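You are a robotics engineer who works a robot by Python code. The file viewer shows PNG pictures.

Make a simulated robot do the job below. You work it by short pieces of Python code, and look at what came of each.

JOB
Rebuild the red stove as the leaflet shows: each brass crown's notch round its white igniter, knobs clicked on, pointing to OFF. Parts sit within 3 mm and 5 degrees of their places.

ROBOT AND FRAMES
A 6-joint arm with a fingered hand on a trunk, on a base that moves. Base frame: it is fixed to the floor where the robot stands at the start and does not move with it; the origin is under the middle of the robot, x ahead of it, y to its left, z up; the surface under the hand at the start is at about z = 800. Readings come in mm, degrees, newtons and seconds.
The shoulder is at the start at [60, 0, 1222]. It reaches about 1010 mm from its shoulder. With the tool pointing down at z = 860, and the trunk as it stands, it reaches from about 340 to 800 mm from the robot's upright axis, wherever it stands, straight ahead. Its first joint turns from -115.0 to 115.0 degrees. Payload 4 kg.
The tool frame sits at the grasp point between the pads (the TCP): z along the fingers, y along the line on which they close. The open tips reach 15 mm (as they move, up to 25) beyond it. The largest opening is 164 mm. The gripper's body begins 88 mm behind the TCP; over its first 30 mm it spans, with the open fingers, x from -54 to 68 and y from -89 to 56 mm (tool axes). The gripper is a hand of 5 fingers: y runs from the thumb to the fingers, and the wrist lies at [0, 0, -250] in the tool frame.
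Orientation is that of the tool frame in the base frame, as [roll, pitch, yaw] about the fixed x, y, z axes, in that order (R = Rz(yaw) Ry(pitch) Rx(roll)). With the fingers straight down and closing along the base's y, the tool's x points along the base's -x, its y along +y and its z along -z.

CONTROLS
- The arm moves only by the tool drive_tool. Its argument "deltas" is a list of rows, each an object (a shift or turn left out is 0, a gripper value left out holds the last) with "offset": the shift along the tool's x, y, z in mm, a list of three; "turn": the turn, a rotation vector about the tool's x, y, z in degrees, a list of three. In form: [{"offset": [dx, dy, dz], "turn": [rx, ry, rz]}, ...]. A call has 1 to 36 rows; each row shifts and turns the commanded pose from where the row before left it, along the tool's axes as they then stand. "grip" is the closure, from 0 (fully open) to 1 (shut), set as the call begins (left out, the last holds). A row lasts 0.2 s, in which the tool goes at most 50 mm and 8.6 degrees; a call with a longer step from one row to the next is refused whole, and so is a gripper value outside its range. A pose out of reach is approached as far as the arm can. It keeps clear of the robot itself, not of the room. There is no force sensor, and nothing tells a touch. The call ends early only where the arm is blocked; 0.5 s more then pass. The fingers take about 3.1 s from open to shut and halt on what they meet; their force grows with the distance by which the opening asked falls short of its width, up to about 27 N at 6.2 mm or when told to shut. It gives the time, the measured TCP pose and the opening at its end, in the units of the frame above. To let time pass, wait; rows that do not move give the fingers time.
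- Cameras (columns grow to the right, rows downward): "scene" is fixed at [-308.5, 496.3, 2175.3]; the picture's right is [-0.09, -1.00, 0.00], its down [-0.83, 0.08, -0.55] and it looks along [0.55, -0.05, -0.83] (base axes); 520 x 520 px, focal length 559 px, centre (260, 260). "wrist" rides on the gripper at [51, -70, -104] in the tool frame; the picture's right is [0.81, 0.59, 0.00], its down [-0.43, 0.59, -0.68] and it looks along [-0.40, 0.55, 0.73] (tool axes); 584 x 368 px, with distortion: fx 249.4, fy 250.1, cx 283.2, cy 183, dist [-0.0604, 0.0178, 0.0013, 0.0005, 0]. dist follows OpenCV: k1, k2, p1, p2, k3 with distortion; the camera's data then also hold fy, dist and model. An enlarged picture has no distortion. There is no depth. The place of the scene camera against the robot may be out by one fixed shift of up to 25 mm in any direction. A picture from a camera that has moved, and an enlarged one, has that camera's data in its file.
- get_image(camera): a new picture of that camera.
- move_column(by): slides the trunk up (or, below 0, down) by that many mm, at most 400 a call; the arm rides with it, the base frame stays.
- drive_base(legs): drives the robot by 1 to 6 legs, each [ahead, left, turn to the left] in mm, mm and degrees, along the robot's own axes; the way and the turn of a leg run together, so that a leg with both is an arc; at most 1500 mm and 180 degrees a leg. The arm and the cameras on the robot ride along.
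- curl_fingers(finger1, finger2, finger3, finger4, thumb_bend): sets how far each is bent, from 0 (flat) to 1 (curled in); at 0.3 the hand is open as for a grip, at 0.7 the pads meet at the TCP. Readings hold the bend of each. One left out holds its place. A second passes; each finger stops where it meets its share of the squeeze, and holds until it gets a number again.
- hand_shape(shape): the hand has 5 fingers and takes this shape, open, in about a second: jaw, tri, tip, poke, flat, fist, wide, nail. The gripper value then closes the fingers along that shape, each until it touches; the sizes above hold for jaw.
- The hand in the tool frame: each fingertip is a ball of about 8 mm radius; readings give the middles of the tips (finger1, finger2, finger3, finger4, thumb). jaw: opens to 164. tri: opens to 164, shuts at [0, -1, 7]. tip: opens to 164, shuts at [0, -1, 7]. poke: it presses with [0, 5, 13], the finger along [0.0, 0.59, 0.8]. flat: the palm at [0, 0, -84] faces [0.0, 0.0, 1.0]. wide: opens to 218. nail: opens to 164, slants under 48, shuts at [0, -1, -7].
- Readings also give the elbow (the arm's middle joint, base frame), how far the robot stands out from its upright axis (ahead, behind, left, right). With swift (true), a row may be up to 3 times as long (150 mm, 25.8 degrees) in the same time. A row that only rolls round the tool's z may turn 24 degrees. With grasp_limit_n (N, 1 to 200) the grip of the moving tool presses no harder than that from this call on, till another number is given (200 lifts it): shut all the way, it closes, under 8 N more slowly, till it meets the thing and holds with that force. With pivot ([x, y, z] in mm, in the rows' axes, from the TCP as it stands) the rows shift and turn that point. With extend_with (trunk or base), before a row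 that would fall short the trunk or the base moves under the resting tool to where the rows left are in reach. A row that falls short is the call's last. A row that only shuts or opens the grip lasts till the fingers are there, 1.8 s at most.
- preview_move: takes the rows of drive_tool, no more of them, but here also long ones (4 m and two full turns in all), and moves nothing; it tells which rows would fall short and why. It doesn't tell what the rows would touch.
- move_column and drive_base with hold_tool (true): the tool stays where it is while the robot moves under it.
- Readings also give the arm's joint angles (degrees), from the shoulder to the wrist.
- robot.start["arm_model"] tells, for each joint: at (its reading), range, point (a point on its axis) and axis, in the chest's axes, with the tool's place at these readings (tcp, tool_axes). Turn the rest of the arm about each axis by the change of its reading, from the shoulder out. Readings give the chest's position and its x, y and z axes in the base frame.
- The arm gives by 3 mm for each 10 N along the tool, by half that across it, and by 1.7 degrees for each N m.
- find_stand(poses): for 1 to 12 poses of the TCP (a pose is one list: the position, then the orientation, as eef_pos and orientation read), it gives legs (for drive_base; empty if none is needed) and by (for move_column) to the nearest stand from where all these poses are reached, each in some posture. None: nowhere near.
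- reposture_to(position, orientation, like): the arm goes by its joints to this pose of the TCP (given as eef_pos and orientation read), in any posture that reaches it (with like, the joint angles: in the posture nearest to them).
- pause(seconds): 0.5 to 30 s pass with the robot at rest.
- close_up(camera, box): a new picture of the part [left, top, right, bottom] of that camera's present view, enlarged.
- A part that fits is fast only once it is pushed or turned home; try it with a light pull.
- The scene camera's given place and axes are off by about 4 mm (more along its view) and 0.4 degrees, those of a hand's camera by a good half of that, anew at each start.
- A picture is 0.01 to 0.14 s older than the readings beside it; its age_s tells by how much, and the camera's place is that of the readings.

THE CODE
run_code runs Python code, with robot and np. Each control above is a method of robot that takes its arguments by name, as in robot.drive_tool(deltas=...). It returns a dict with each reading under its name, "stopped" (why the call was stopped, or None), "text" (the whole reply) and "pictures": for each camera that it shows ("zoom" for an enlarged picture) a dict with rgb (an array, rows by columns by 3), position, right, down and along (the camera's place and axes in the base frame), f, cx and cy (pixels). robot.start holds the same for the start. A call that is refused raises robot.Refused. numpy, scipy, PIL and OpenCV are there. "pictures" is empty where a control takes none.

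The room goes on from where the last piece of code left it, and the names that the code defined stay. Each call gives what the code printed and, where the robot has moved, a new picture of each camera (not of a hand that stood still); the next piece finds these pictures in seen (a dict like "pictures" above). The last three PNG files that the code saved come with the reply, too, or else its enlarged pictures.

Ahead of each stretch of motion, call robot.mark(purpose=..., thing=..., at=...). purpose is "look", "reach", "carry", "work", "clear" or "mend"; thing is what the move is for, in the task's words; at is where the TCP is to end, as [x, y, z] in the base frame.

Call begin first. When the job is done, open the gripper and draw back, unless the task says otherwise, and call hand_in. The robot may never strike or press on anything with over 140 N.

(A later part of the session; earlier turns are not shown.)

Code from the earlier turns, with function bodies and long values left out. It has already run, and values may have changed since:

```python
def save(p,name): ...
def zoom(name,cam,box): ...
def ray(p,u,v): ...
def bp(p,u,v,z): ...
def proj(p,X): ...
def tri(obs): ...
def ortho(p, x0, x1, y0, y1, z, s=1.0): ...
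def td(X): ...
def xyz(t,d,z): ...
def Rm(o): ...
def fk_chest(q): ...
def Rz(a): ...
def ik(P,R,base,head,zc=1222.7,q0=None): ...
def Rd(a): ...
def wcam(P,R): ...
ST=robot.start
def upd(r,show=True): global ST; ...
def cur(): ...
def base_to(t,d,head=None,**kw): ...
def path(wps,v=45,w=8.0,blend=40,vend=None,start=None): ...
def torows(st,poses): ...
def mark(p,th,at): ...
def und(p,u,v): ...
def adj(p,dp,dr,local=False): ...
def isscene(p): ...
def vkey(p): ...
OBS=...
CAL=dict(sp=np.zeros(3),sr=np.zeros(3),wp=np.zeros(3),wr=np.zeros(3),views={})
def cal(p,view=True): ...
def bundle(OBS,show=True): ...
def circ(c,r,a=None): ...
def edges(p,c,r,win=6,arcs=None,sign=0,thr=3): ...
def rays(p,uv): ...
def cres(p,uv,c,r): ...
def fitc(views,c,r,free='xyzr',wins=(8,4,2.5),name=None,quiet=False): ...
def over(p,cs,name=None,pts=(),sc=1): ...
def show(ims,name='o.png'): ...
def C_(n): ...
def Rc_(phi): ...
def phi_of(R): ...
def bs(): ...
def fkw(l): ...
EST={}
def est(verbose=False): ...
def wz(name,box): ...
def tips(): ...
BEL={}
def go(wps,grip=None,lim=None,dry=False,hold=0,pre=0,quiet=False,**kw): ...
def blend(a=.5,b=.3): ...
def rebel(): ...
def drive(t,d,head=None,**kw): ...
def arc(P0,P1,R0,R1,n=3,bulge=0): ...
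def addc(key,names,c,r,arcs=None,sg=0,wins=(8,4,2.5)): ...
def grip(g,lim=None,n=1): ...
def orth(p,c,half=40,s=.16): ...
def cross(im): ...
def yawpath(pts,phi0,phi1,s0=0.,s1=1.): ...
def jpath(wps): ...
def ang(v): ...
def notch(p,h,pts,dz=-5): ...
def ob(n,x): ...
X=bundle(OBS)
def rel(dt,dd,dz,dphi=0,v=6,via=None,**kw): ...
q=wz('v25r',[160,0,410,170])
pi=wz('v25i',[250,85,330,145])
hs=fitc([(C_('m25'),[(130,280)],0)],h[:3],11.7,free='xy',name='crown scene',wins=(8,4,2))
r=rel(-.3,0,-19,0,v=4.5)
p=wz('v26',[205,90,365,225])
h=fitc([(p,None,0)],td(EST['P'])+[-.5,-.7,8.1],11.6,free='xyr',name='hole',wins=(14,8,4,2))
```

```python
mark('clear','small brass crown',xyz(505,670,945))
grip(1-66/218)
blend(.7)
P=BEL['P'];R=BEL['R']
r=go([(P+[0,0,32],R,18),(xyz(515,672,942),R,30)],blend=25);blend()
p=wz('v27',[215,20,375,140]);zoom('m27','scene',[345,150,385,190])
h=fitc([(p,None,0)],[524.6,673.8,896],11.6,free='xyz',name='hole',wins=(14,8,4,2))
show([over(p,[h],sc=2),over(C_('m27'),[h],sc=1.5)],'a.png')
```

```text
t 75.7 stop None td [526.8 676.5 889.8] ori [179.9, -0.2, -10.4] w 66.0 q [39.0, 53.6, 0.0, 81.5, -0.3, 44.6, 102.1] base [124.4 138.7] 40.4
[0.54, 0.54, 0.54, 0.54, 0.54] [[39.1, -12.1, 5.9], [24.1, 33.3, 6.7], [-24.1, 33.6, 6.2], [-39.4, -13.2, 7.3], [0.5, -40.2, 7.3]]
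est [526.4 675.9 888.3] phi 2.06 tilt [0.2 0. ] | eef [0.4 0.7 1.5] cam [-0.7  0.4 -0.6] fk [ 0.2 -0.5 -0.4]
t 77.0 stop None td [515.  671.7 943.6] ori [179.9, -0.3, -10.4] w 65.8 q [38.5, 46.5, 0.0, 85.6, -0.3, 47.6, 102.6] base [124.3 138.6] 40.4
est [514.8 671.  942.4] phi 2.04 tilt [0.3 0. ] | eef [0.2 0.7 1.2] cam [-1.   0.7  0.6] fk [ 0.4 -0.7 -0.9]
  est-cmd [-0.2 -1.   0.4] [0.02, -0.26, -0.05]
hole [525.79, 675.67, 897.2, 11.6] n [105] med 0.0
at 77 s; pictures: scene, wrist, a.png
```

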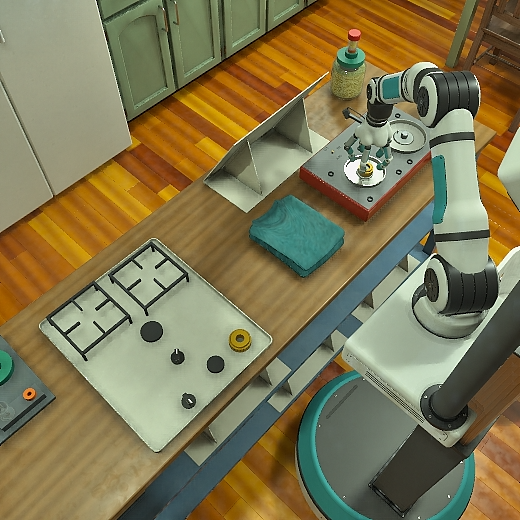

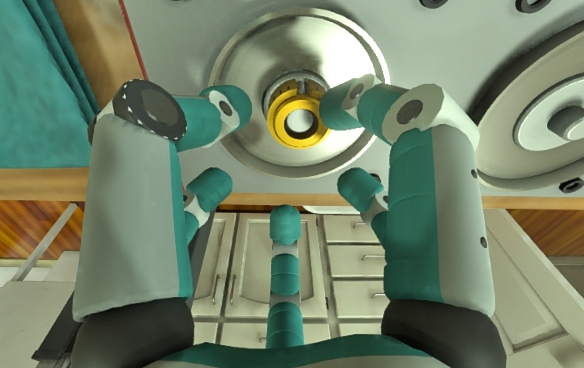

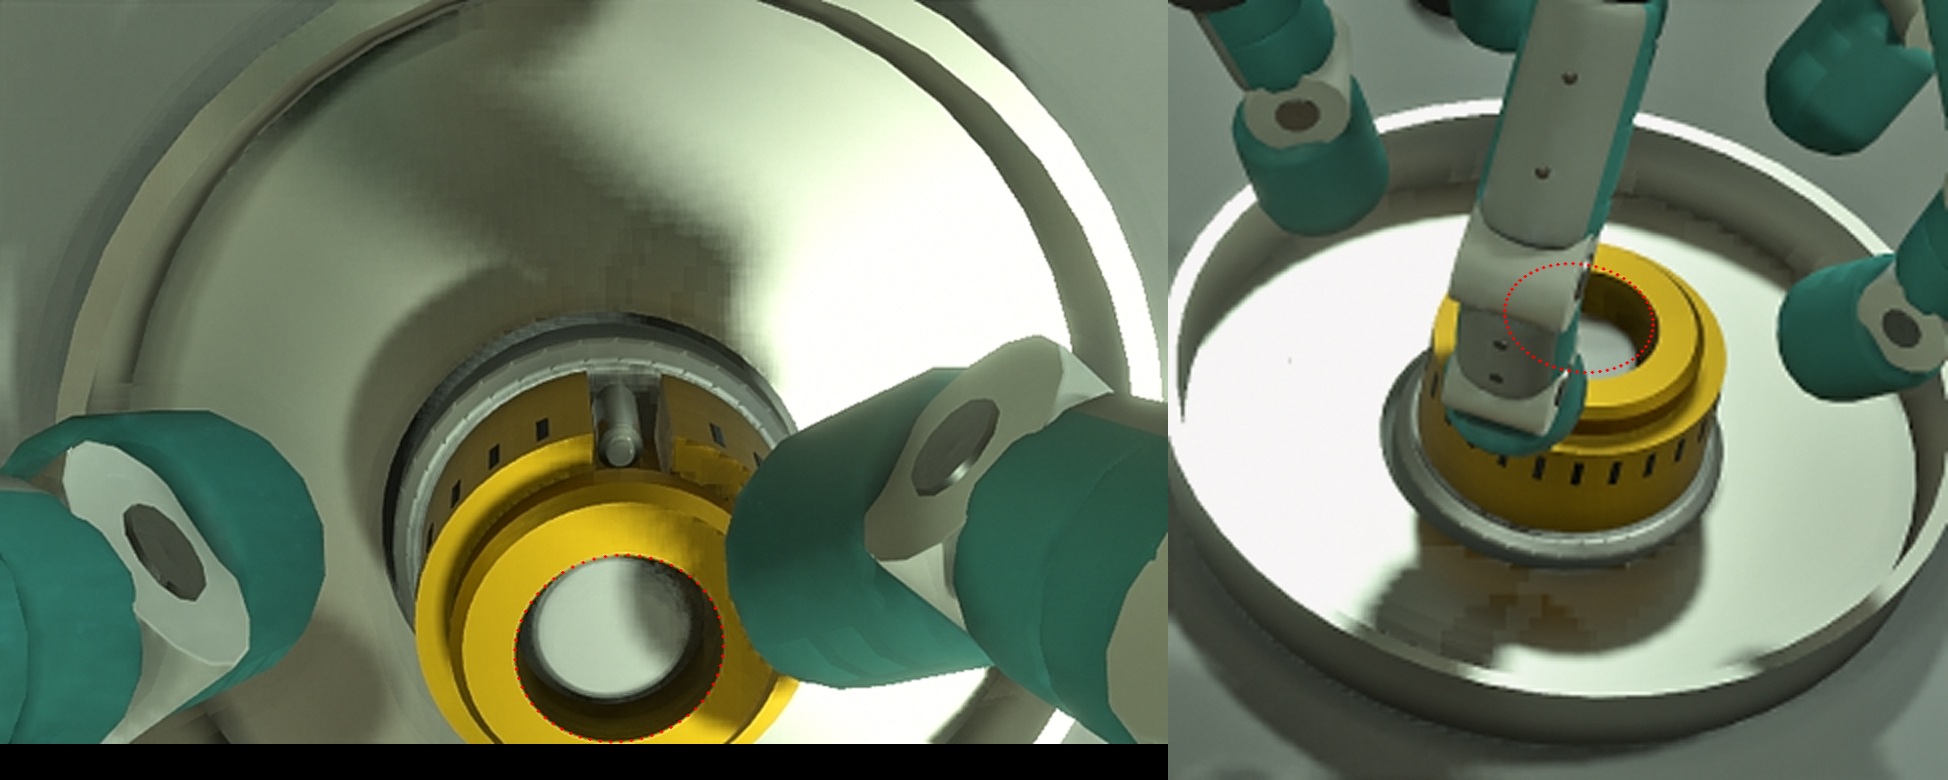

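```python
ig=td(bp(p,310,224,h[2]-10.2));print('notch',notch(p,h,[(297,218.5),(336,220)]),'igniter',ang(ig[:2]-h[:2]),np.hypot(*(ig[:2]-h[:2])))
mark('reach','large brass crown',xyz(-131.5,572,823))
drive(190,138,40.6);blend(.5)
wps=yawpath([(-70,580,915,46),(-131.5,572,865,25)],phi_of(BEL['R']),-109.6,0,.93)
jpath(wps)
r=go(wps,grip=1-80/218,blend=60);print(r['bend'],r['fingertips'])
p=wz('v28',[205,50,365,170])
h=fitc([(p,None,0)],[-131.5,572,828.6],11.6,free='xyr',name='hole',wins=(14,8,4,2))
show([over(p,[h,np.r_[h[:2],823.6,30]],sc=1.5),cross(orth(p,np.r_[h[:2],823.6]))],'a.png')
```

```text
notch (np.float64(0.03774284337520939), [np.float64(10.52365197977479), np.float64(-10.448166293024371)]) igniter 2.4378062400645555 18.84364839917245
t 78.6 stop None td [579.8 672.6 943. ] ori [180.0, 0.1, -10.4] w 65.8 q [38.5, 46.7, 0.0, 85.4, 0.0, 47.9, 102.3] base [190.2 141.6] 40.8
est [579.7 671.4 941.9] phi 2.16 tilt [-0.1 -0. ] | eef [0.  1.2 1.1] cam [-0.2 -1.4  0.7] fk [ 0.1  0.1 -0.9]
  est-cmd [ 2.7 -5.7 -0.3]
[409.3 649.7 935. ] -26 [ 24.9  34.4   0.  109.9  -0.3  35.6 144.2] 0.0
[240.3 625.1 927.9] -54 [ 10.3  27.9   0.  125.4  13.7  25.8 172. ] 36.4
[ 71.2 600.5 920.9] -82 [-14.5  28.4   0.  137.2  67.2   4.6 172. ] 80.7
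[-70. 580. 915.] -105 [-39.2  32.8   0.  119.6 164.  -26.1 121.8] 39.2
[-91.8 577.2 897.3] -110 [-41.4  36.2   0.  117.1 164.  -25.2 128.6] 38.0
[-131.5  572.   865. ] -110 [-45.1  42.4   0.  111.9 164.  -24.1 132.5] 36.7
t 81.5 stop None td [298.3 629.3 930.8] ori [180.0, 0.9, -56.7] w 79.5 q [13.6, 28.9, 0.0, 120.9, 1.8, 30.1, 172.2] base [190.2 141.6] 40.8
est [297.8 629.3 930.7] phi -44.28 tilt [-0.9  0.2] | eef [ 0.5 -0.   0.1] cam [-0.4 -0.5 -0.6] fk [-0.   0.2  0.3]
  est-cmd [429.3  57.3  65.7] [0.65, 0.68, 65.32]
[0.51, 0.5, 0.51, 0.51, 0.51] [[43.7, -15.0, 6.3], [28.1, 39.2, 7.5], [-28.2, 39.3, 6.3], [-45.2, -14.4, 6.7], [0.4, -48.5, 6.9]]
Traceback (most recent call last):
  File "code59", line 8, in <module>
    h=fitc([(p,None,0)],[-131.5,572,828.6],11.6,free='xyr',name='hole',wins=(14,8,4,2))
  File "code20", line 32, in fitc
    s=least_squares(f,x[idx],loss='cauchy',f_scale=.3);x[idx]=s.x
  File "code20", line 31, in f
    xx=x.copy();xx[idx]=y;return np.concatenate([cres(v[0],e,xyz(*xx[:3]),xx[3]) for v,e in zip(views,E) if len(e)])
                                 ~~~~~~~~~~~~~~^^^^^^^^^^^^^^^^^^^^^^^^^^^^^^^^^^^^^^^^^^^^^^^^^^^^^^^^^^^^^^^^^^^^^
ValueError: need at least one array to concatenate
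at 82 s; pictures: scene, wrist, 216_zoom.png
```

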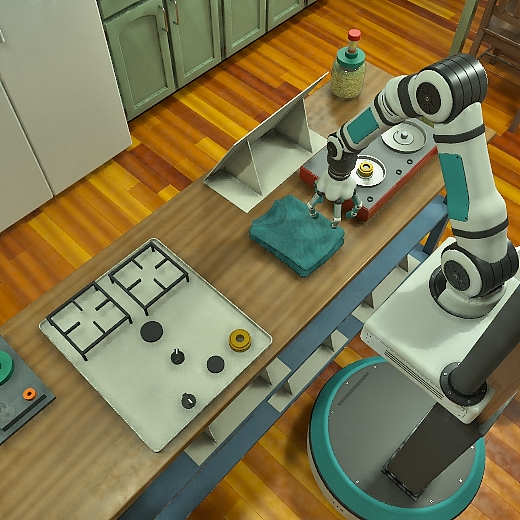

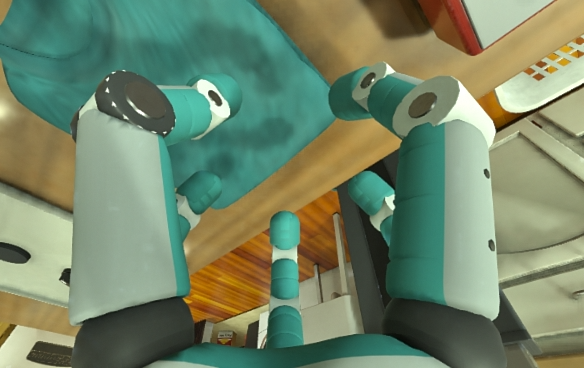

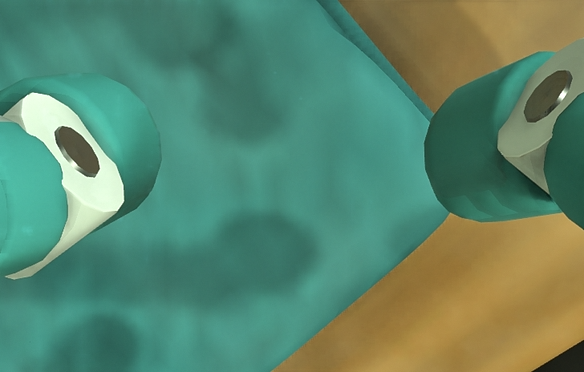

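```python
_go=go
def go(wps,**kw):
    if not kw.get('dry'):
        q=np.array(ST['joint angles'])
        for w in wps:
            q,e=ik(w[0],w[1],*bs(),q0=q)
            assert e<3 and abs(q[6])<168,('unreachable',td(w[0]),q,e)
    return _go(wps,**kw)
BEL.update(P=EST['P'].copy(),R=EST['R'].copy())
wps=yawpath([(-70,580,915,46),(-131.5,572,865,25)],phi_of(BEL['R']),106.4,0,.93)
jpath(wps)
r=go(wps,blend=60);print(r['bend'],r['fingertips'])
p=wz('v28',[205,50,365,170])
h=fitc([(p,None,0)],[-131.5,572,828.6],11.6,free='xyr',name='hole',wins=(14,8,4,2))
show([over(p,[h,np.r_[h[:2],823.6,30]],sc=1.5),cross(orth(p,np.r_[h[:2],823.6]))],'a.png')
```

```text
[193.9 615.4 926.3] -7 [ -0.2  27.2   0.  125.7   1.2  27.  149. ] 0.0
[ 90.1 601.5 921.8] 31 [-14.9  27.7   0.  125.9   0.7  26.3 126.4] 0.0
[-13.8 587.5 917.4] 69 [-28.7  30.8   0.  121.2   0.3  28.  103. ] 0.0
[-70. 580. 915.] 89 [-35.4  33.3   0.  116.8   0.1  29.9  89.5] 0.0
[-107.1  575.2  884.8] 106 [-39.4  39.2   0.  112.3  -0.1  28.6  76.3] 0.0
[-131.5  572.   865. ] 106 [-41.8  43.1   0.  109.   -0.1  28.   78.8] 0.0
t 86.6 stop None td [-130.7  574.   865.1] ori [179.9, 0.4, 93.9] w 79.5 q [-41.7, 42.7, 0.0, 109.2, -0.1, 28.3, 78.5] base [190.2 141.6] 40.8
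est [-131.6  573.5  864.6] phi 106.34 tilt [ 0.3 -0.1] | eef [0.9 0.4 0.5] cam [-0.6 -1.5 -1.6] fk [-0.2  0.5  0.5]
  est-cmd [-0.1  1.5 -0.4] [-0.13, -0.29, -0.06]
[0.51, 0.5, 0.51, 0.51, 0.51] [[43.7, -15.0, 6.3], [28.1, 39.2, 7.5], [-28.2, 39.3, 6.3], [-45.2, -14.4, 6.7], [0.4, -48.5, 6.9]]
hole [-132.24, 572.99, 828.6, 11.6] n [120] med 0.0
at 87 s; pictures: scene, wrist, a.png
```

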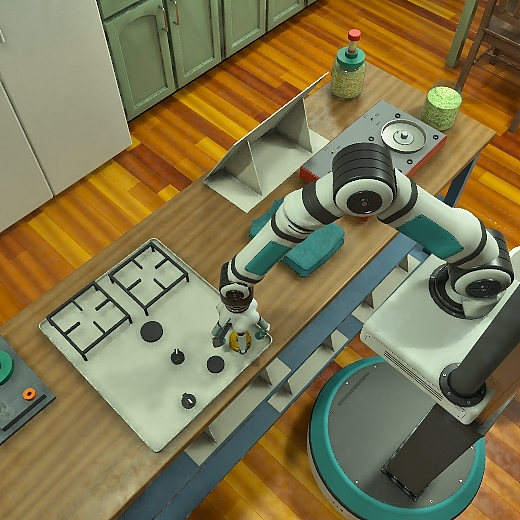

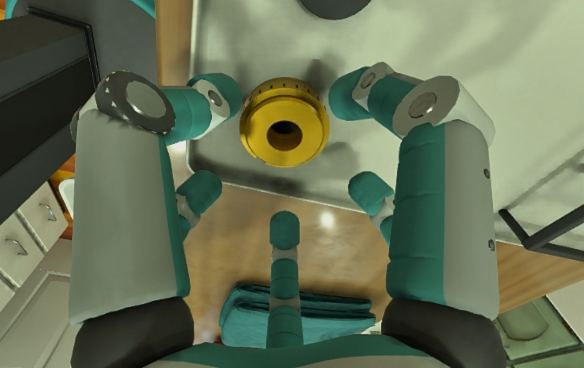

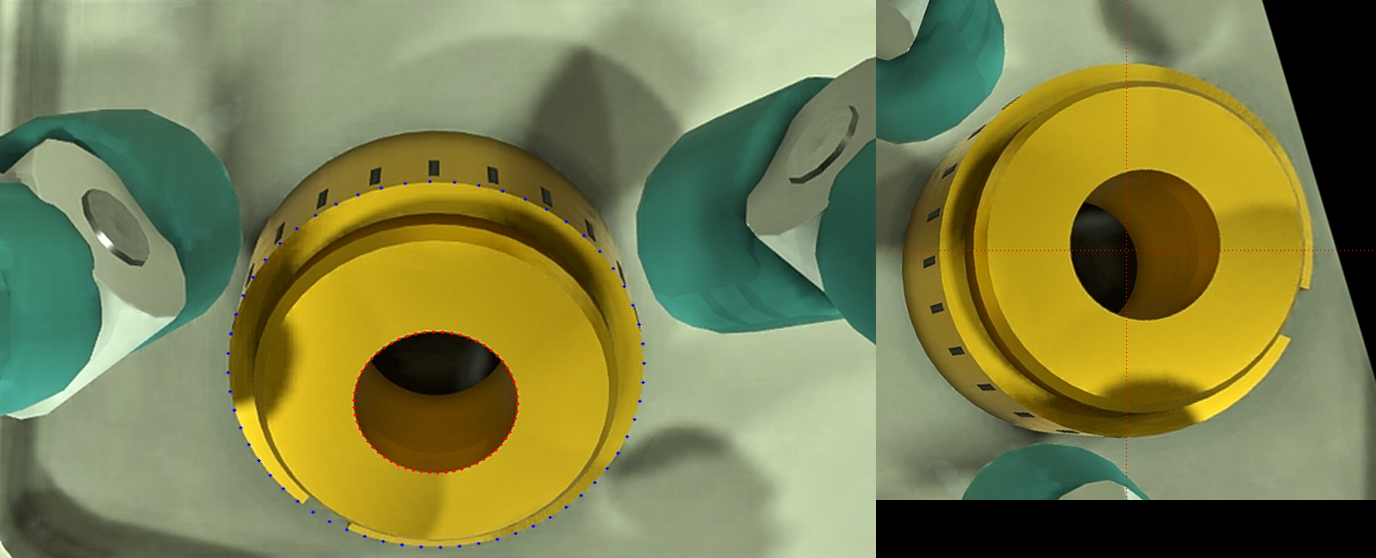

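```python
print(notch(p,h,[(304/1.5,503/1.5),(347/1.5,530/1.5)]))
OBS['crLtop'].append(ob('v28',h))
Rt=BEL['R'];blend(.8,0)
c=xyz(-132,572.6,0)
r=go([(c+[0,0,845],Rt,14),(c+[0,0,823],Rt,10)],blend=25)
p=wz('v29',[205,105,365,225])
h=fitc([(p,None,0)],[-132,573,828.6],11.6,free='xyr',name='hole',wins=(14,8,4,2))
assert np.hypot(*(h[:2]-td(EST['P'])[:2]))<5
grip(1-44/218,16)
p=wz('v30',[205,105,365,225])
h=fitc([(p,None,0)],np.r_[td(EST['P'])[:2],828.6],11.6,free='xyr',name='hole',wins=(14,8,4,2))
show([over(p,[h,np.r_[h[:2],823.6,30]],sc=2),cross(orth(p,np.r_[h[:2],823.6]))],'a.png')
```

```text
(np.float64(-109.7252142983654), [np.float64(-117.87034126141604), np.float64(-101.58008733531476)])
t 88.1 stop None td [-130.9  572.6  823. ] ori [180.0, 0.3, 93.8] w 79.5 q [-41.7, 48.4, 0.0, 107.2, -0.1, 24.5, 78.6] base [190.2 141.6] 40.8
est [-131.7  573.1  822.9] phi 106.24 tilt [ 0.2 -0.1] | eef [ 0.8 -0.5  0.1] cam [-0.5 -1.2 -1.2] fk [-0.2  0.8  0.6]
  est-cmd [ 0.3  0.5 -0.1] [-0.12, -0.2, -0.16]
hole [-132.21, 573.31, 828.6, 11.63] n [120] med 0.0
t 89.6 stop None td [-131.2  572.9  822.7] ori [180.0, 0.3, 93.8] w 56.9 q [-41.7, 48.5, 0.0, 107.2, -0.1, 24.5, 78.6] base [190.2 141.6] 40.8
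[0.57, 0.57, 0.57, 0.57, 0.56] [[32.9, -11.4, 5.9], [21.0, 28.0, 5.9], [-20.7, 27.4, 6.1], [-33.8, -11.1, 6.3], [-0.4, -34.8, 5.5]]
est [-131.6  572.9  822.4] phi 106.24 tilt [ 0.2 -0.1] | eef [0.5 0.  0.3] cam [-0.7 -0.8 -1. ] fk [0.1 0.4 0.3]
hole [-130.77, 573.05, 828.6, 11.72] n [120] med 0.0
at 90 s; pictures: scene, wrist, a.png
```

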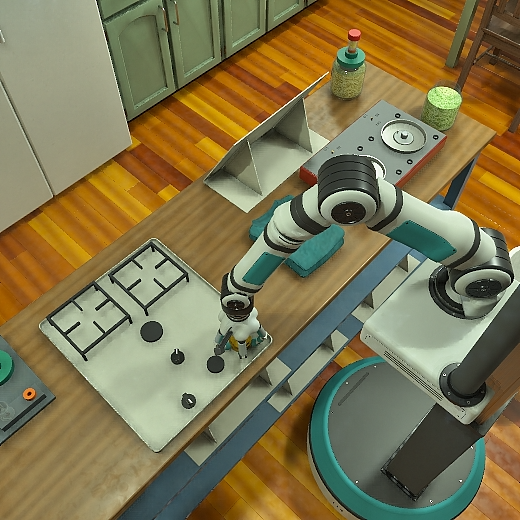

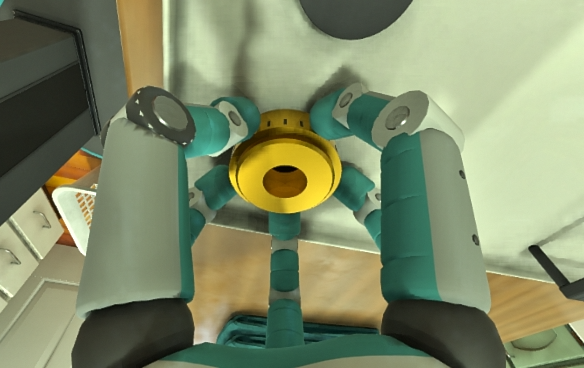

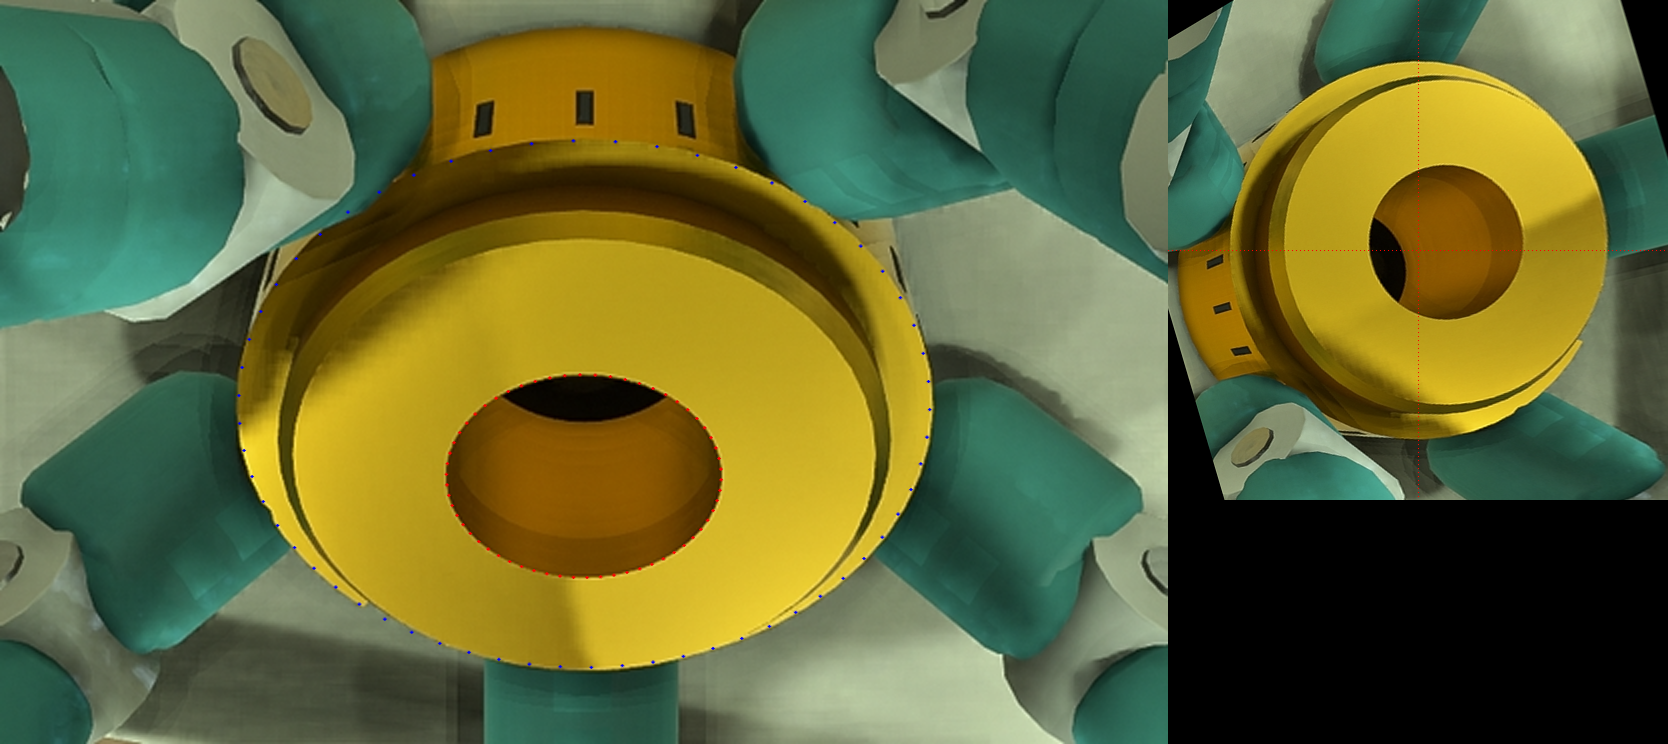

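```python
e=ang(td(bp(p,362/2,607/2,h[2]-5))[:2]-h[:2]);print('edge',e)
nrel=(e+8.15)-phi_of(EST['R']);print(nrel)
blend(.7)
mark('carry','large brass crown',xyz(734.5,676.5,889))
P=td(BEL['P']);ph=0.85-nrel;print(ph)
wps=yawpath([(P[0],P[1],852,16),(P[0]+90,P[1]+15,930,40),(705,675,932,46),(734.5,676,912,15)],phi_of(BEL['R']),ph,0.04,.96)
jpath(wps)
r=go(wps,blend=50)
p=wz('v31',[205,60,365,225]);q=wz('v31r',[150,0,420,170]);zoom('m31','scene',[380,108,430,158])
h=fitc([(p,None,0)],td(EST['P'])+[0,.7,6.7],11.6,free='xyr',name='hole',wins=(14,8,4,2))
show([over(q,[[734.5,676.7,882,73.7],[734.5,676.7,869,34]],sc=2),over(C_('m31'),[h],sc=1.5)],'a.png')
```

```text
edge -118.83959615087541
-216.9302509386427
217.7802509386427
[-131.7  572.8  852. ] 106 [-41.8  44.9   0.  108.2  -0.1  27.1  78.8] 0.0
[-125.7  573.8  857.2] 106 [-41.2  43.9   0.  109.   -0.1  27.2  78.2] 0.0
[-41.7 587.8 930. ] 121 [-32.   30.5   0.  118.7  -0.1  31.   54.5] 0.0
[ 61.1 599.8 930.3] 134 [-19.   27.2   0.  124.7  -0.2  28.3  28.3] 0.0
[275.1 624.8 930.8] 162 [ 10.2  28.2   0.  122.5  -0.3  29.3 -28.8] 0.0
[489.2 649.8 931.4] -170 [ 32.6  39.2   0.  101.7  -0.2  39.1 -79.1] 0.0
[703.2 674.8 932. ] -142 [  46.3   61.7    0.    58.9   -0.1   59.4 -120.8] 0.0
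[705. 675. 932.] -142 [  46.4   62.     0.    58.3   -0.1   59.6 -120.9] 0.0
[734.5 676.  912. ] -142 [  48.    69.     0.    48.1   -0.1   62.9 -122.4] 0.0
t 95.6 stop None td [733.3 679.4 911.5] ori [-180.0, 0.1, -154.7] w 56.7 q [47.7, 68.8, 0.0, 48.2, 0.1, 62.8, -122.4] base [190.2 141.6] 40.8
est [734.  678.  911.7] phi -142.26 tilt [-0.1  0.1] | eef [-0.7  1.4 -0.2] cam [ 0.6 -1.1  0.3] fk [ 0.  -0.1 -0. ]
  est-cmd [-0.5  2.  -0.3] [0.13, 0.07, -0.04]
hole [733.6, 678.84, 918.44, 11.66] n [120] med 0.03
at 96 s; pictures: scene, wrist, a.png
```

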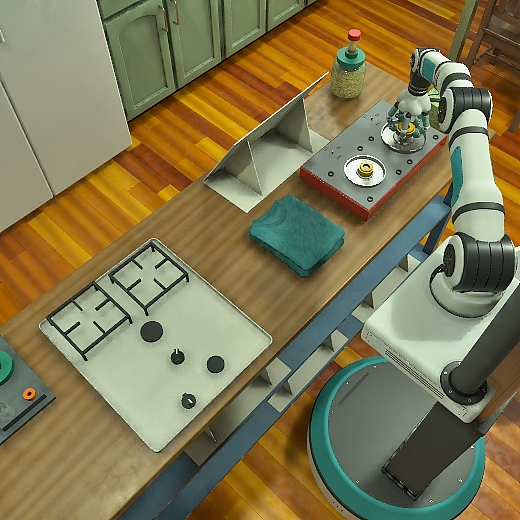

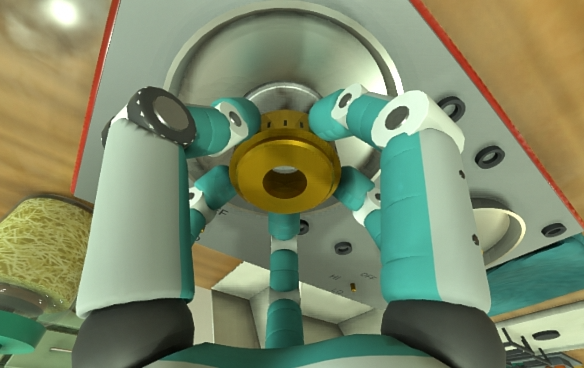

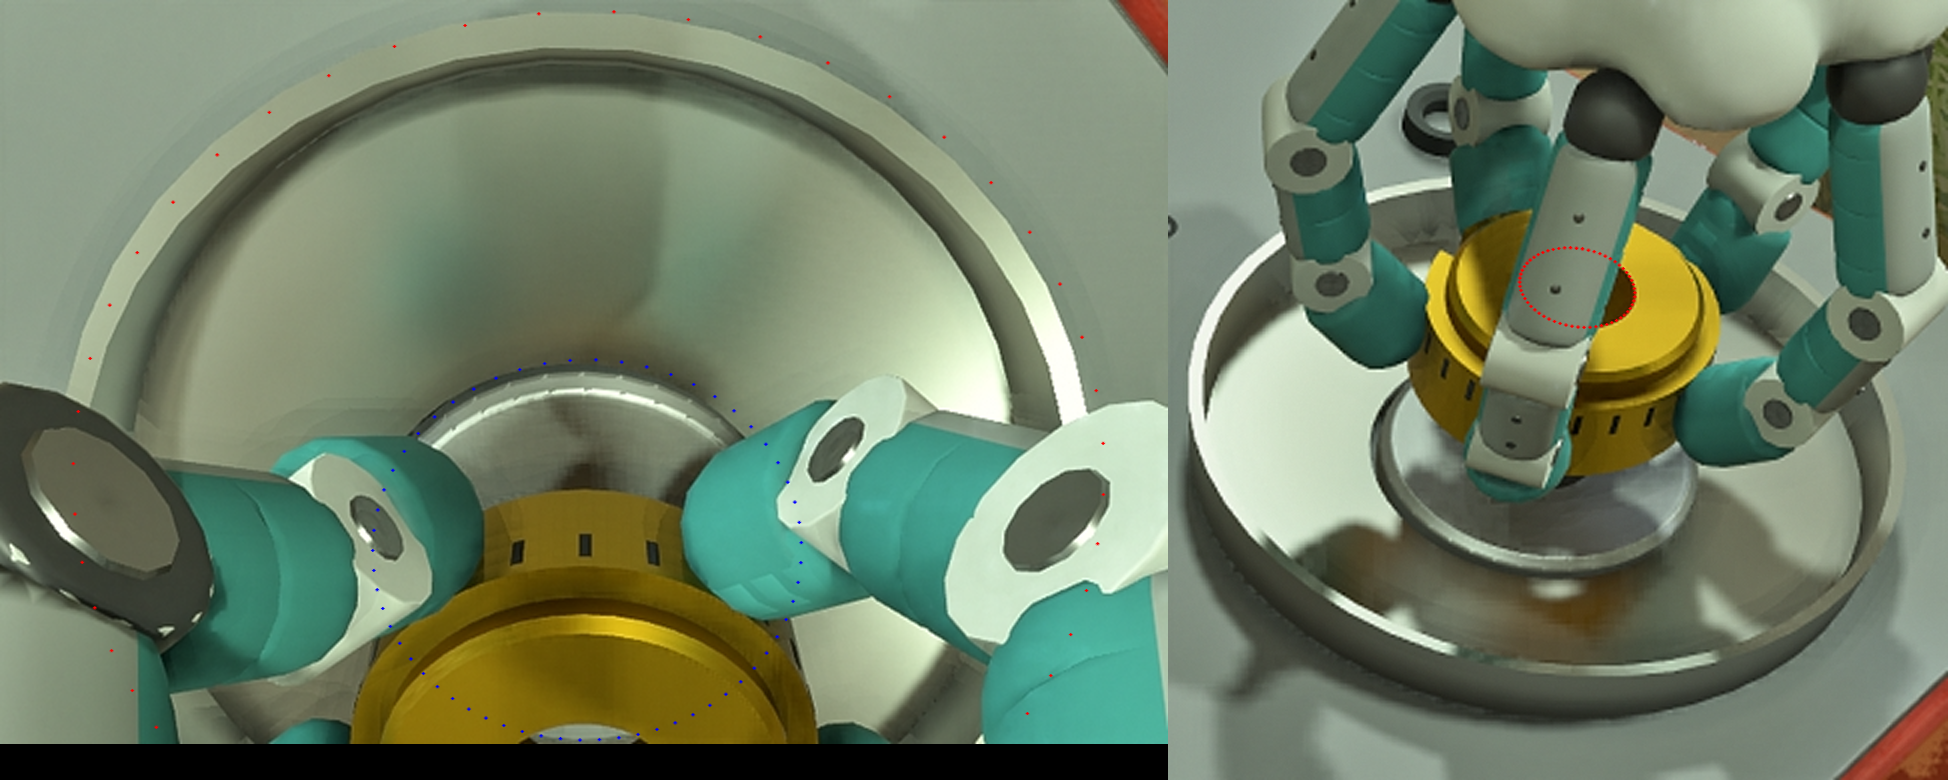

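```python
def sock(name,n,c):
    x=fitc([(C_(n),None,0)],c,9.5,free='xy',name=name+n,wins=(10,5,3),quiet=True);return x
wz('v31a',[440,125,540,190]);wz('v31b',[290,215,390,300])
show([over(C_('v31a'),[np.r_[td(X['soE']),9.5]],sc=1.5),over(C_('v31b'),[np.r_[td(X['soC']),9.5],np.r_[td(X['soB']),9.5]],pts=[td(X['stemLtop'])],sc=1.5)],'a.png')
r13=fitc([(C_('v13'),None,0)],[735,677,882],73.9,free='xyr',name='rim13',wins=(4,3,2))
p13=fitc([(C_('v13'),None,0)],[734.5,676.7,890.7],8.8,free='xyr',name='post13',wins=(4,3,2))
r31=fitc([(q,[(150,290)],0)],[735.8,677.7,882],74.2,free='xyr',name='rim31',wins=(6,3,2))
rsc=fitc([(C_('m31'),[(0,60),(170,280)],0)],[735.3,677.3,882],73.7,free='xyr',name='rimscene',wins=(4,3,2))
hs=fitc([(C_('m31'),[(150,270)],0)],h[:3],11.65,free='xy',name='crown scene',wins=(5,3,2))
hs2=fitc([(C_('m31'),[(15,70),(200,270)],0)],h[:3]-[0,0,5],30,free='xy',name='crown scene',wins=(5,3,2))
show([over(C_('v13'),[r13,p13],sc=1.5),over(C_('m31'),[rsc,hs,hs2],sc=2)],'b.png');show([over(q,[r31],sc=2)],'c.png')
```

```text
rim13 [735.06, 677.65, 882.0, 73.41] n [78] med 0.09
post13 [735.3, 676.74, 890.7, 8.75] n [99] med 0.1
rim31 [735.79, 678.05, 882.0, 73.89] n [39] med 0.04
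rimscene [734.43, 677.66, 882.0, 73.82] n [43] med 0.08
crown scene [733.37, 678.58, 918.44, 11.65] n [38] med 0.01
crown scene [733.15, 678.33, 913.44, 30.0] n [41] med 0.09
at 96 s; pictures: a.png, b.png, c.png
```

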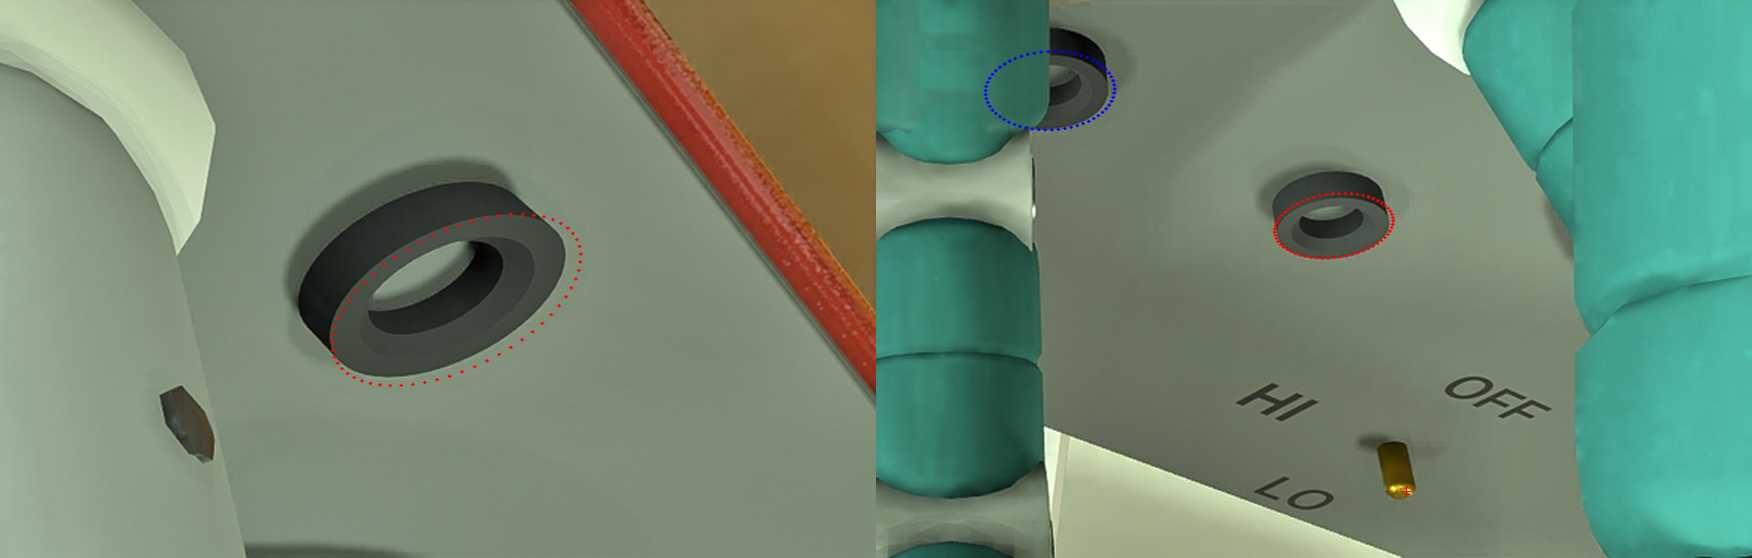

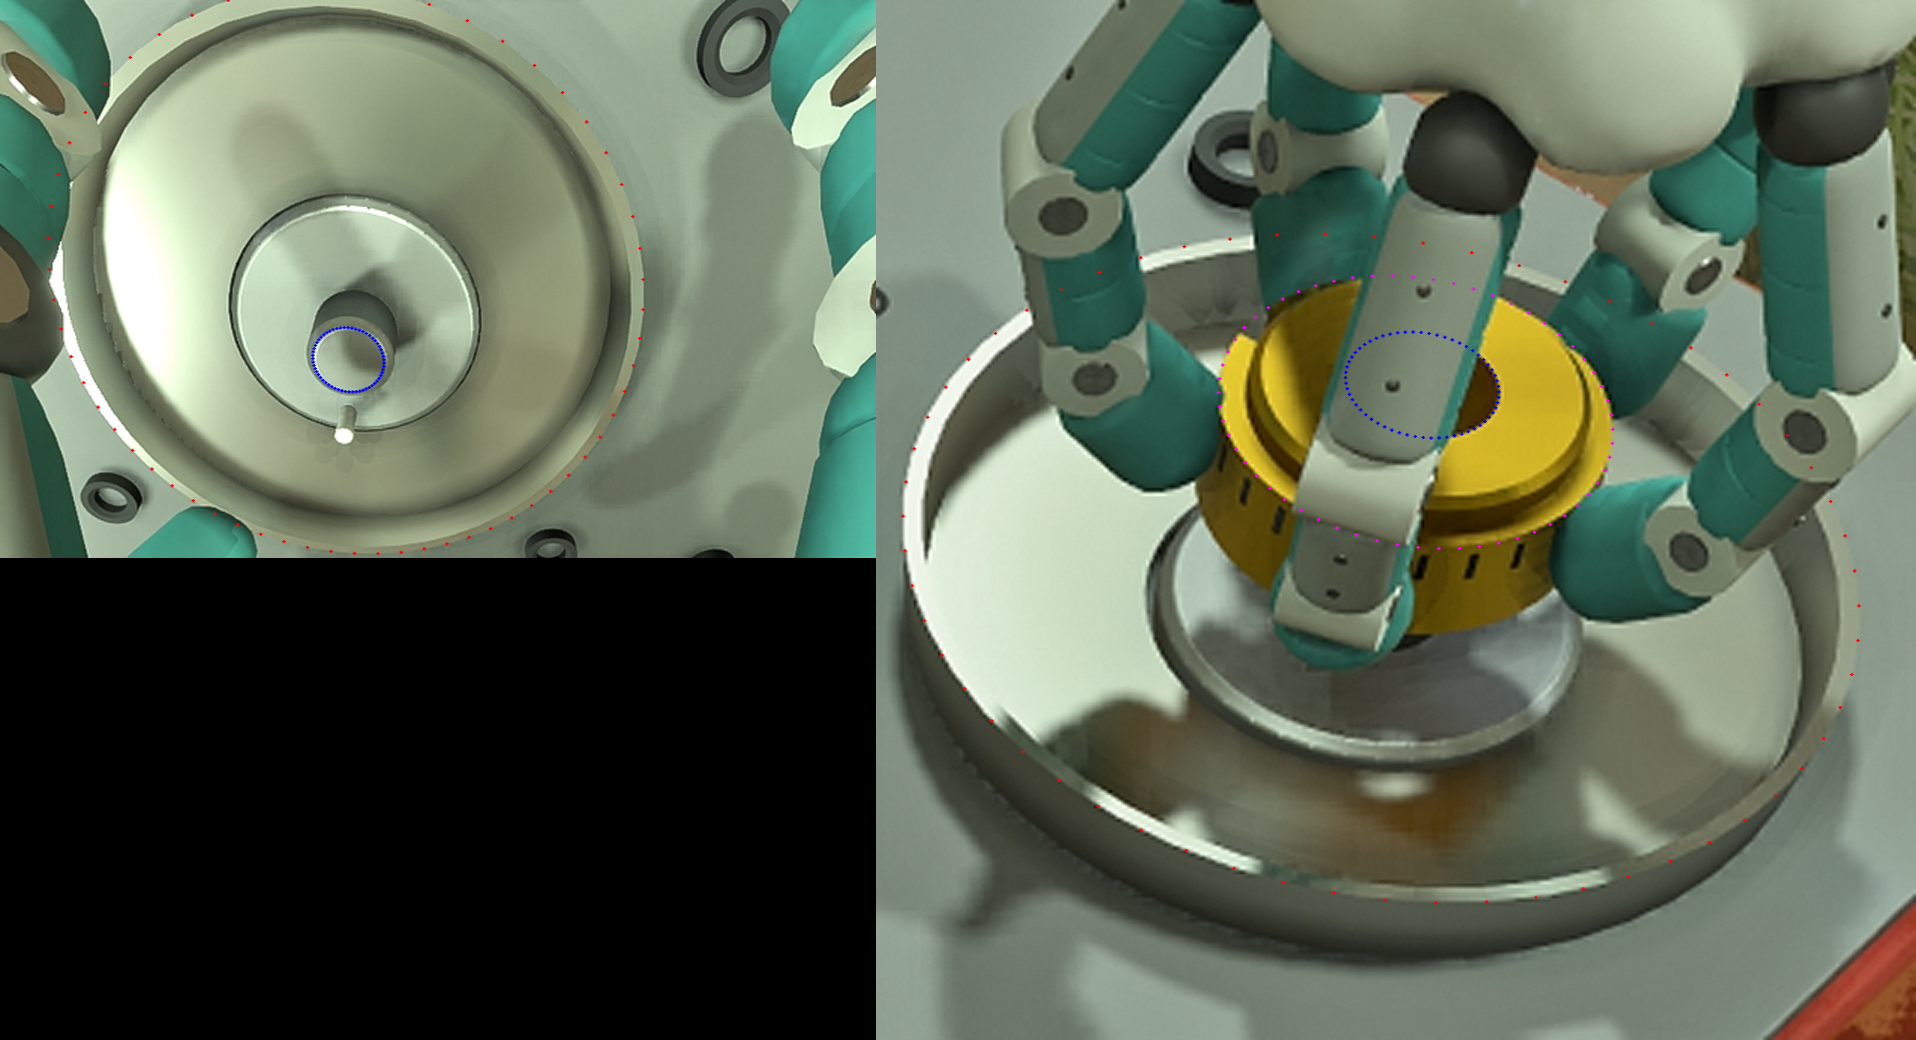

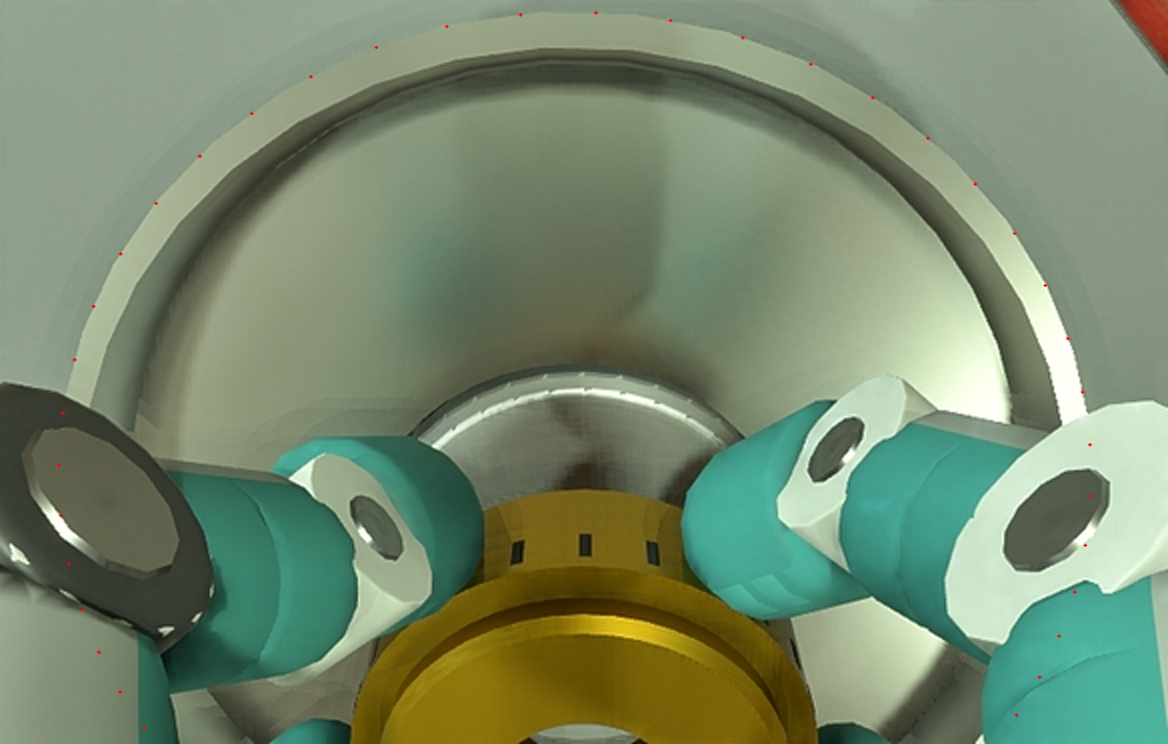

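```python
OBS['rimL']=[ob('v13',r13),ob('v31r',r31),ob('m31',rsc)];OBS['postR'].append(ob('v13',p13));OBS['ignR'].append(('v13',344/1.5,435/1.5))
OBS['held31']=[ob('v31',h),ob('m31',hs)];OBS['soE'].append(('v31a',447/1.5,295/1.5));OBS['soC'].append(('v31b',(1331-876)/1.5,225/1.5));OBS['stemLtop'].append(('v31b',(1400-876)/1.5,491/1.5))
X=bundle(OBS,False);dl=td(X['postR']-X['held31']);print(dl,td(X['rimL']-X['held31']),td(X['postR']),td(X['held31']),CAL['wp'],CAL['wr'])
print('edge scene',ang(td(bp(C_('m31'),(1241-876)/2,335/2,hs2[2]))[:2]-hs2[:2]),'ign',ang(td(X['ignR']-X['postR'])))
assert np.hypot(*(dl[:2]-[1.9,-1.7]))<1
r=rel(dl[0],dl[1],-2.5,0,v=4)
p=wz('v32',[205,60,365,225]);q=wz('v32r',[150,0,420,170]);zoom('m32','scene',[380,108,430,158])
h=fitc([(p,None,0)],td(EST['P'])+[-.4,.8,td(X['held31'])[2]-911.7],11.6,free='xyr',name='hole',wins=(14,8,4,2))
r32=fitc([(q,[(150,290)],0)],td(X['rimL']),73.9,free='xyr',name='rim',wins=(8,3,2))
hs=fitc([(C_('m32'),[(150,270)],0)],h[:3],11.65,free='xy',name='crown scene',wins=(8,3,2))
off=td(X['postR']-X['rimL'])[:2];print('wrist',r32[:2]+off-h[:2],'scene',td(X['postR'])[:2]-hs[:2])
```

```text
[  1.9  -1.5 -28.6] [  1.8  -0.5 -37.2] [735.1 677.  889.9] [733.2 678.6 918.5] [-1.2 -1.5  0.3] [ 0.1  0.  -0.1]
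edge scene 9.605335646098615 ign 0.6308507288896936
t 96.3 stop None td [737.4 677.3 909.6] ori [-180.0, 0.1, -154.7] w 56.7 q [47.9, 69.3, 0.0, 47.5, 0.1, 63.0, -122.7] base [190.2 141.6] 40.8
est [736.8 676.9 910. ] phi -142.21 tilt [-0.   0.1] | eef [ 0.6  0.5 -0.4] cam [-0.6 -0.4  0.1] fk [ 0.  -0.   0.1]
  est-cmd [0.4 2.4 0.5] [0.1, 0.03, 0.01]
hole [736.69, 677.58, 916.79, 11.61] n [120] med 0.06
rim [736.21, 678.29, 881.39, 73.97] n [35] med 0.04
crown scene [735.69, 677.36, 916.79, 11.65] n [37] med 0.01
wrist [-0.5 -0.4] scene [-0.6 -0.4]
at 96 s; pictures: scene, wrist, 239_zoom.png, 240_zoom.png, 241_zoom.png
```

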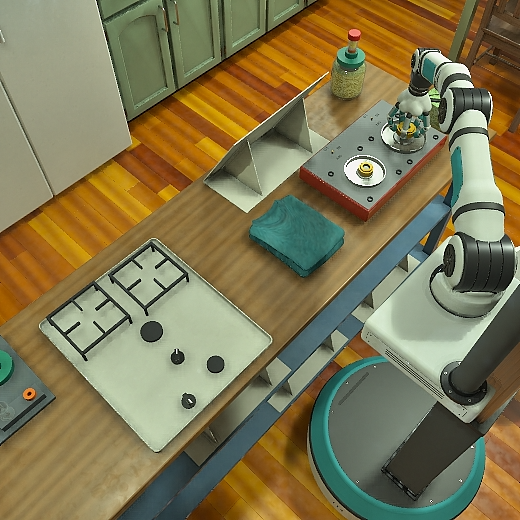

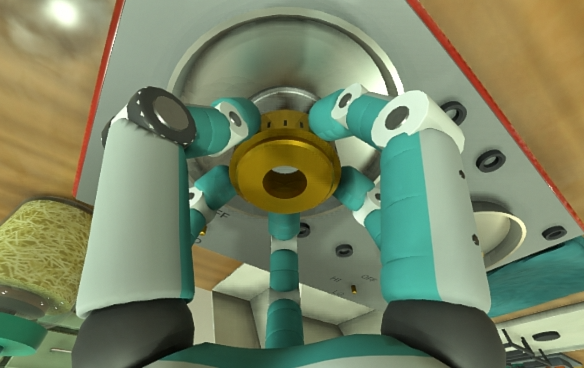

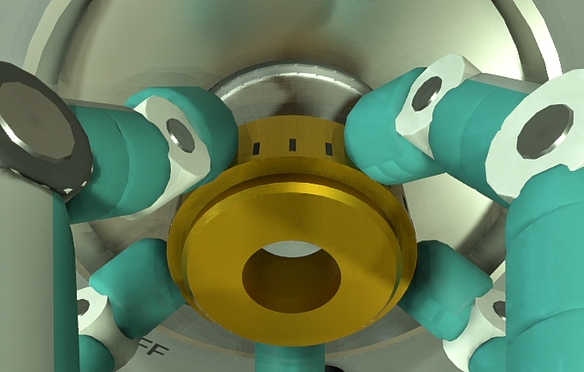

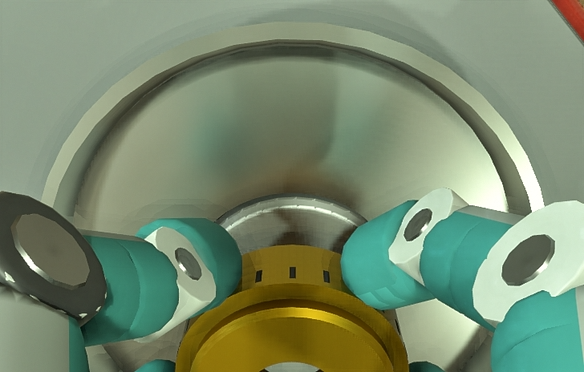

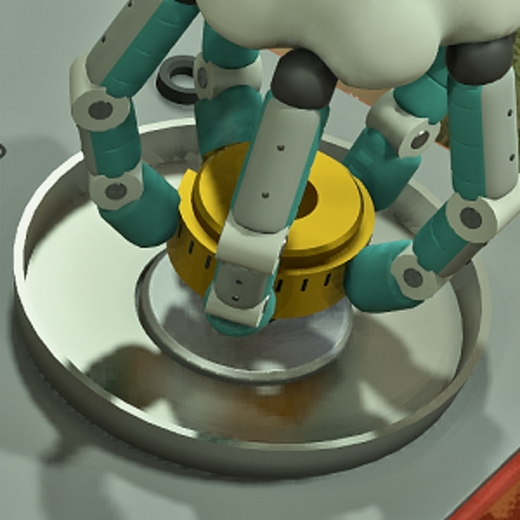

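```python
r=rel(-.7,-.6,-20.3,-.5,v=4.5,via=-2.5);print(r['fingertips'])
p=wz('v33',[205,90,365,225]);zoom('m33','scene',[383,115,423,155])
h=fitc([(p,None,0)],td(EST['P'])+[-.2,.7,6.8],11.6,free='xyr',name='hole',wins=(14,8,4,2))
show([over(p,[h],sc=2),over(C_('m33'),[],pts=[td(X['ignR'])],sc=1.5)],'a.png')
```

```text
t 97.7 stop None td [736.8 675.9 890.9] ori [-180.0, 0.1, -154.7] w 56.8 q [48.0, 71.3, 0.0, 46.7, 0.2, 61.8, -122.7] base [190.2 141.6] 40.8
est [736.6 675.8 890.5] phi -142.27 tilt [-0.   0.2] | eef [0.2 0.1 0.4] cam [-0.8 -0.4 -0.3] fk [ 0.3  0.2 -0.1]
  est-cmd [0.9 1.9 1.3] [0.16, 0.0, 0.45]
[[31.8, -10.9, 5.5], [20.5, 27.6, 6.5], [-20.7, 27.4, 6.1], [-33.8, -11.1, 6.3], [-0.2, -34.0, 6.2]]
hole [736.31, 676.62, 897.28, 11.63] n [120] med 0.0
at 98 s; pictures: scene, wrist, a.png
```

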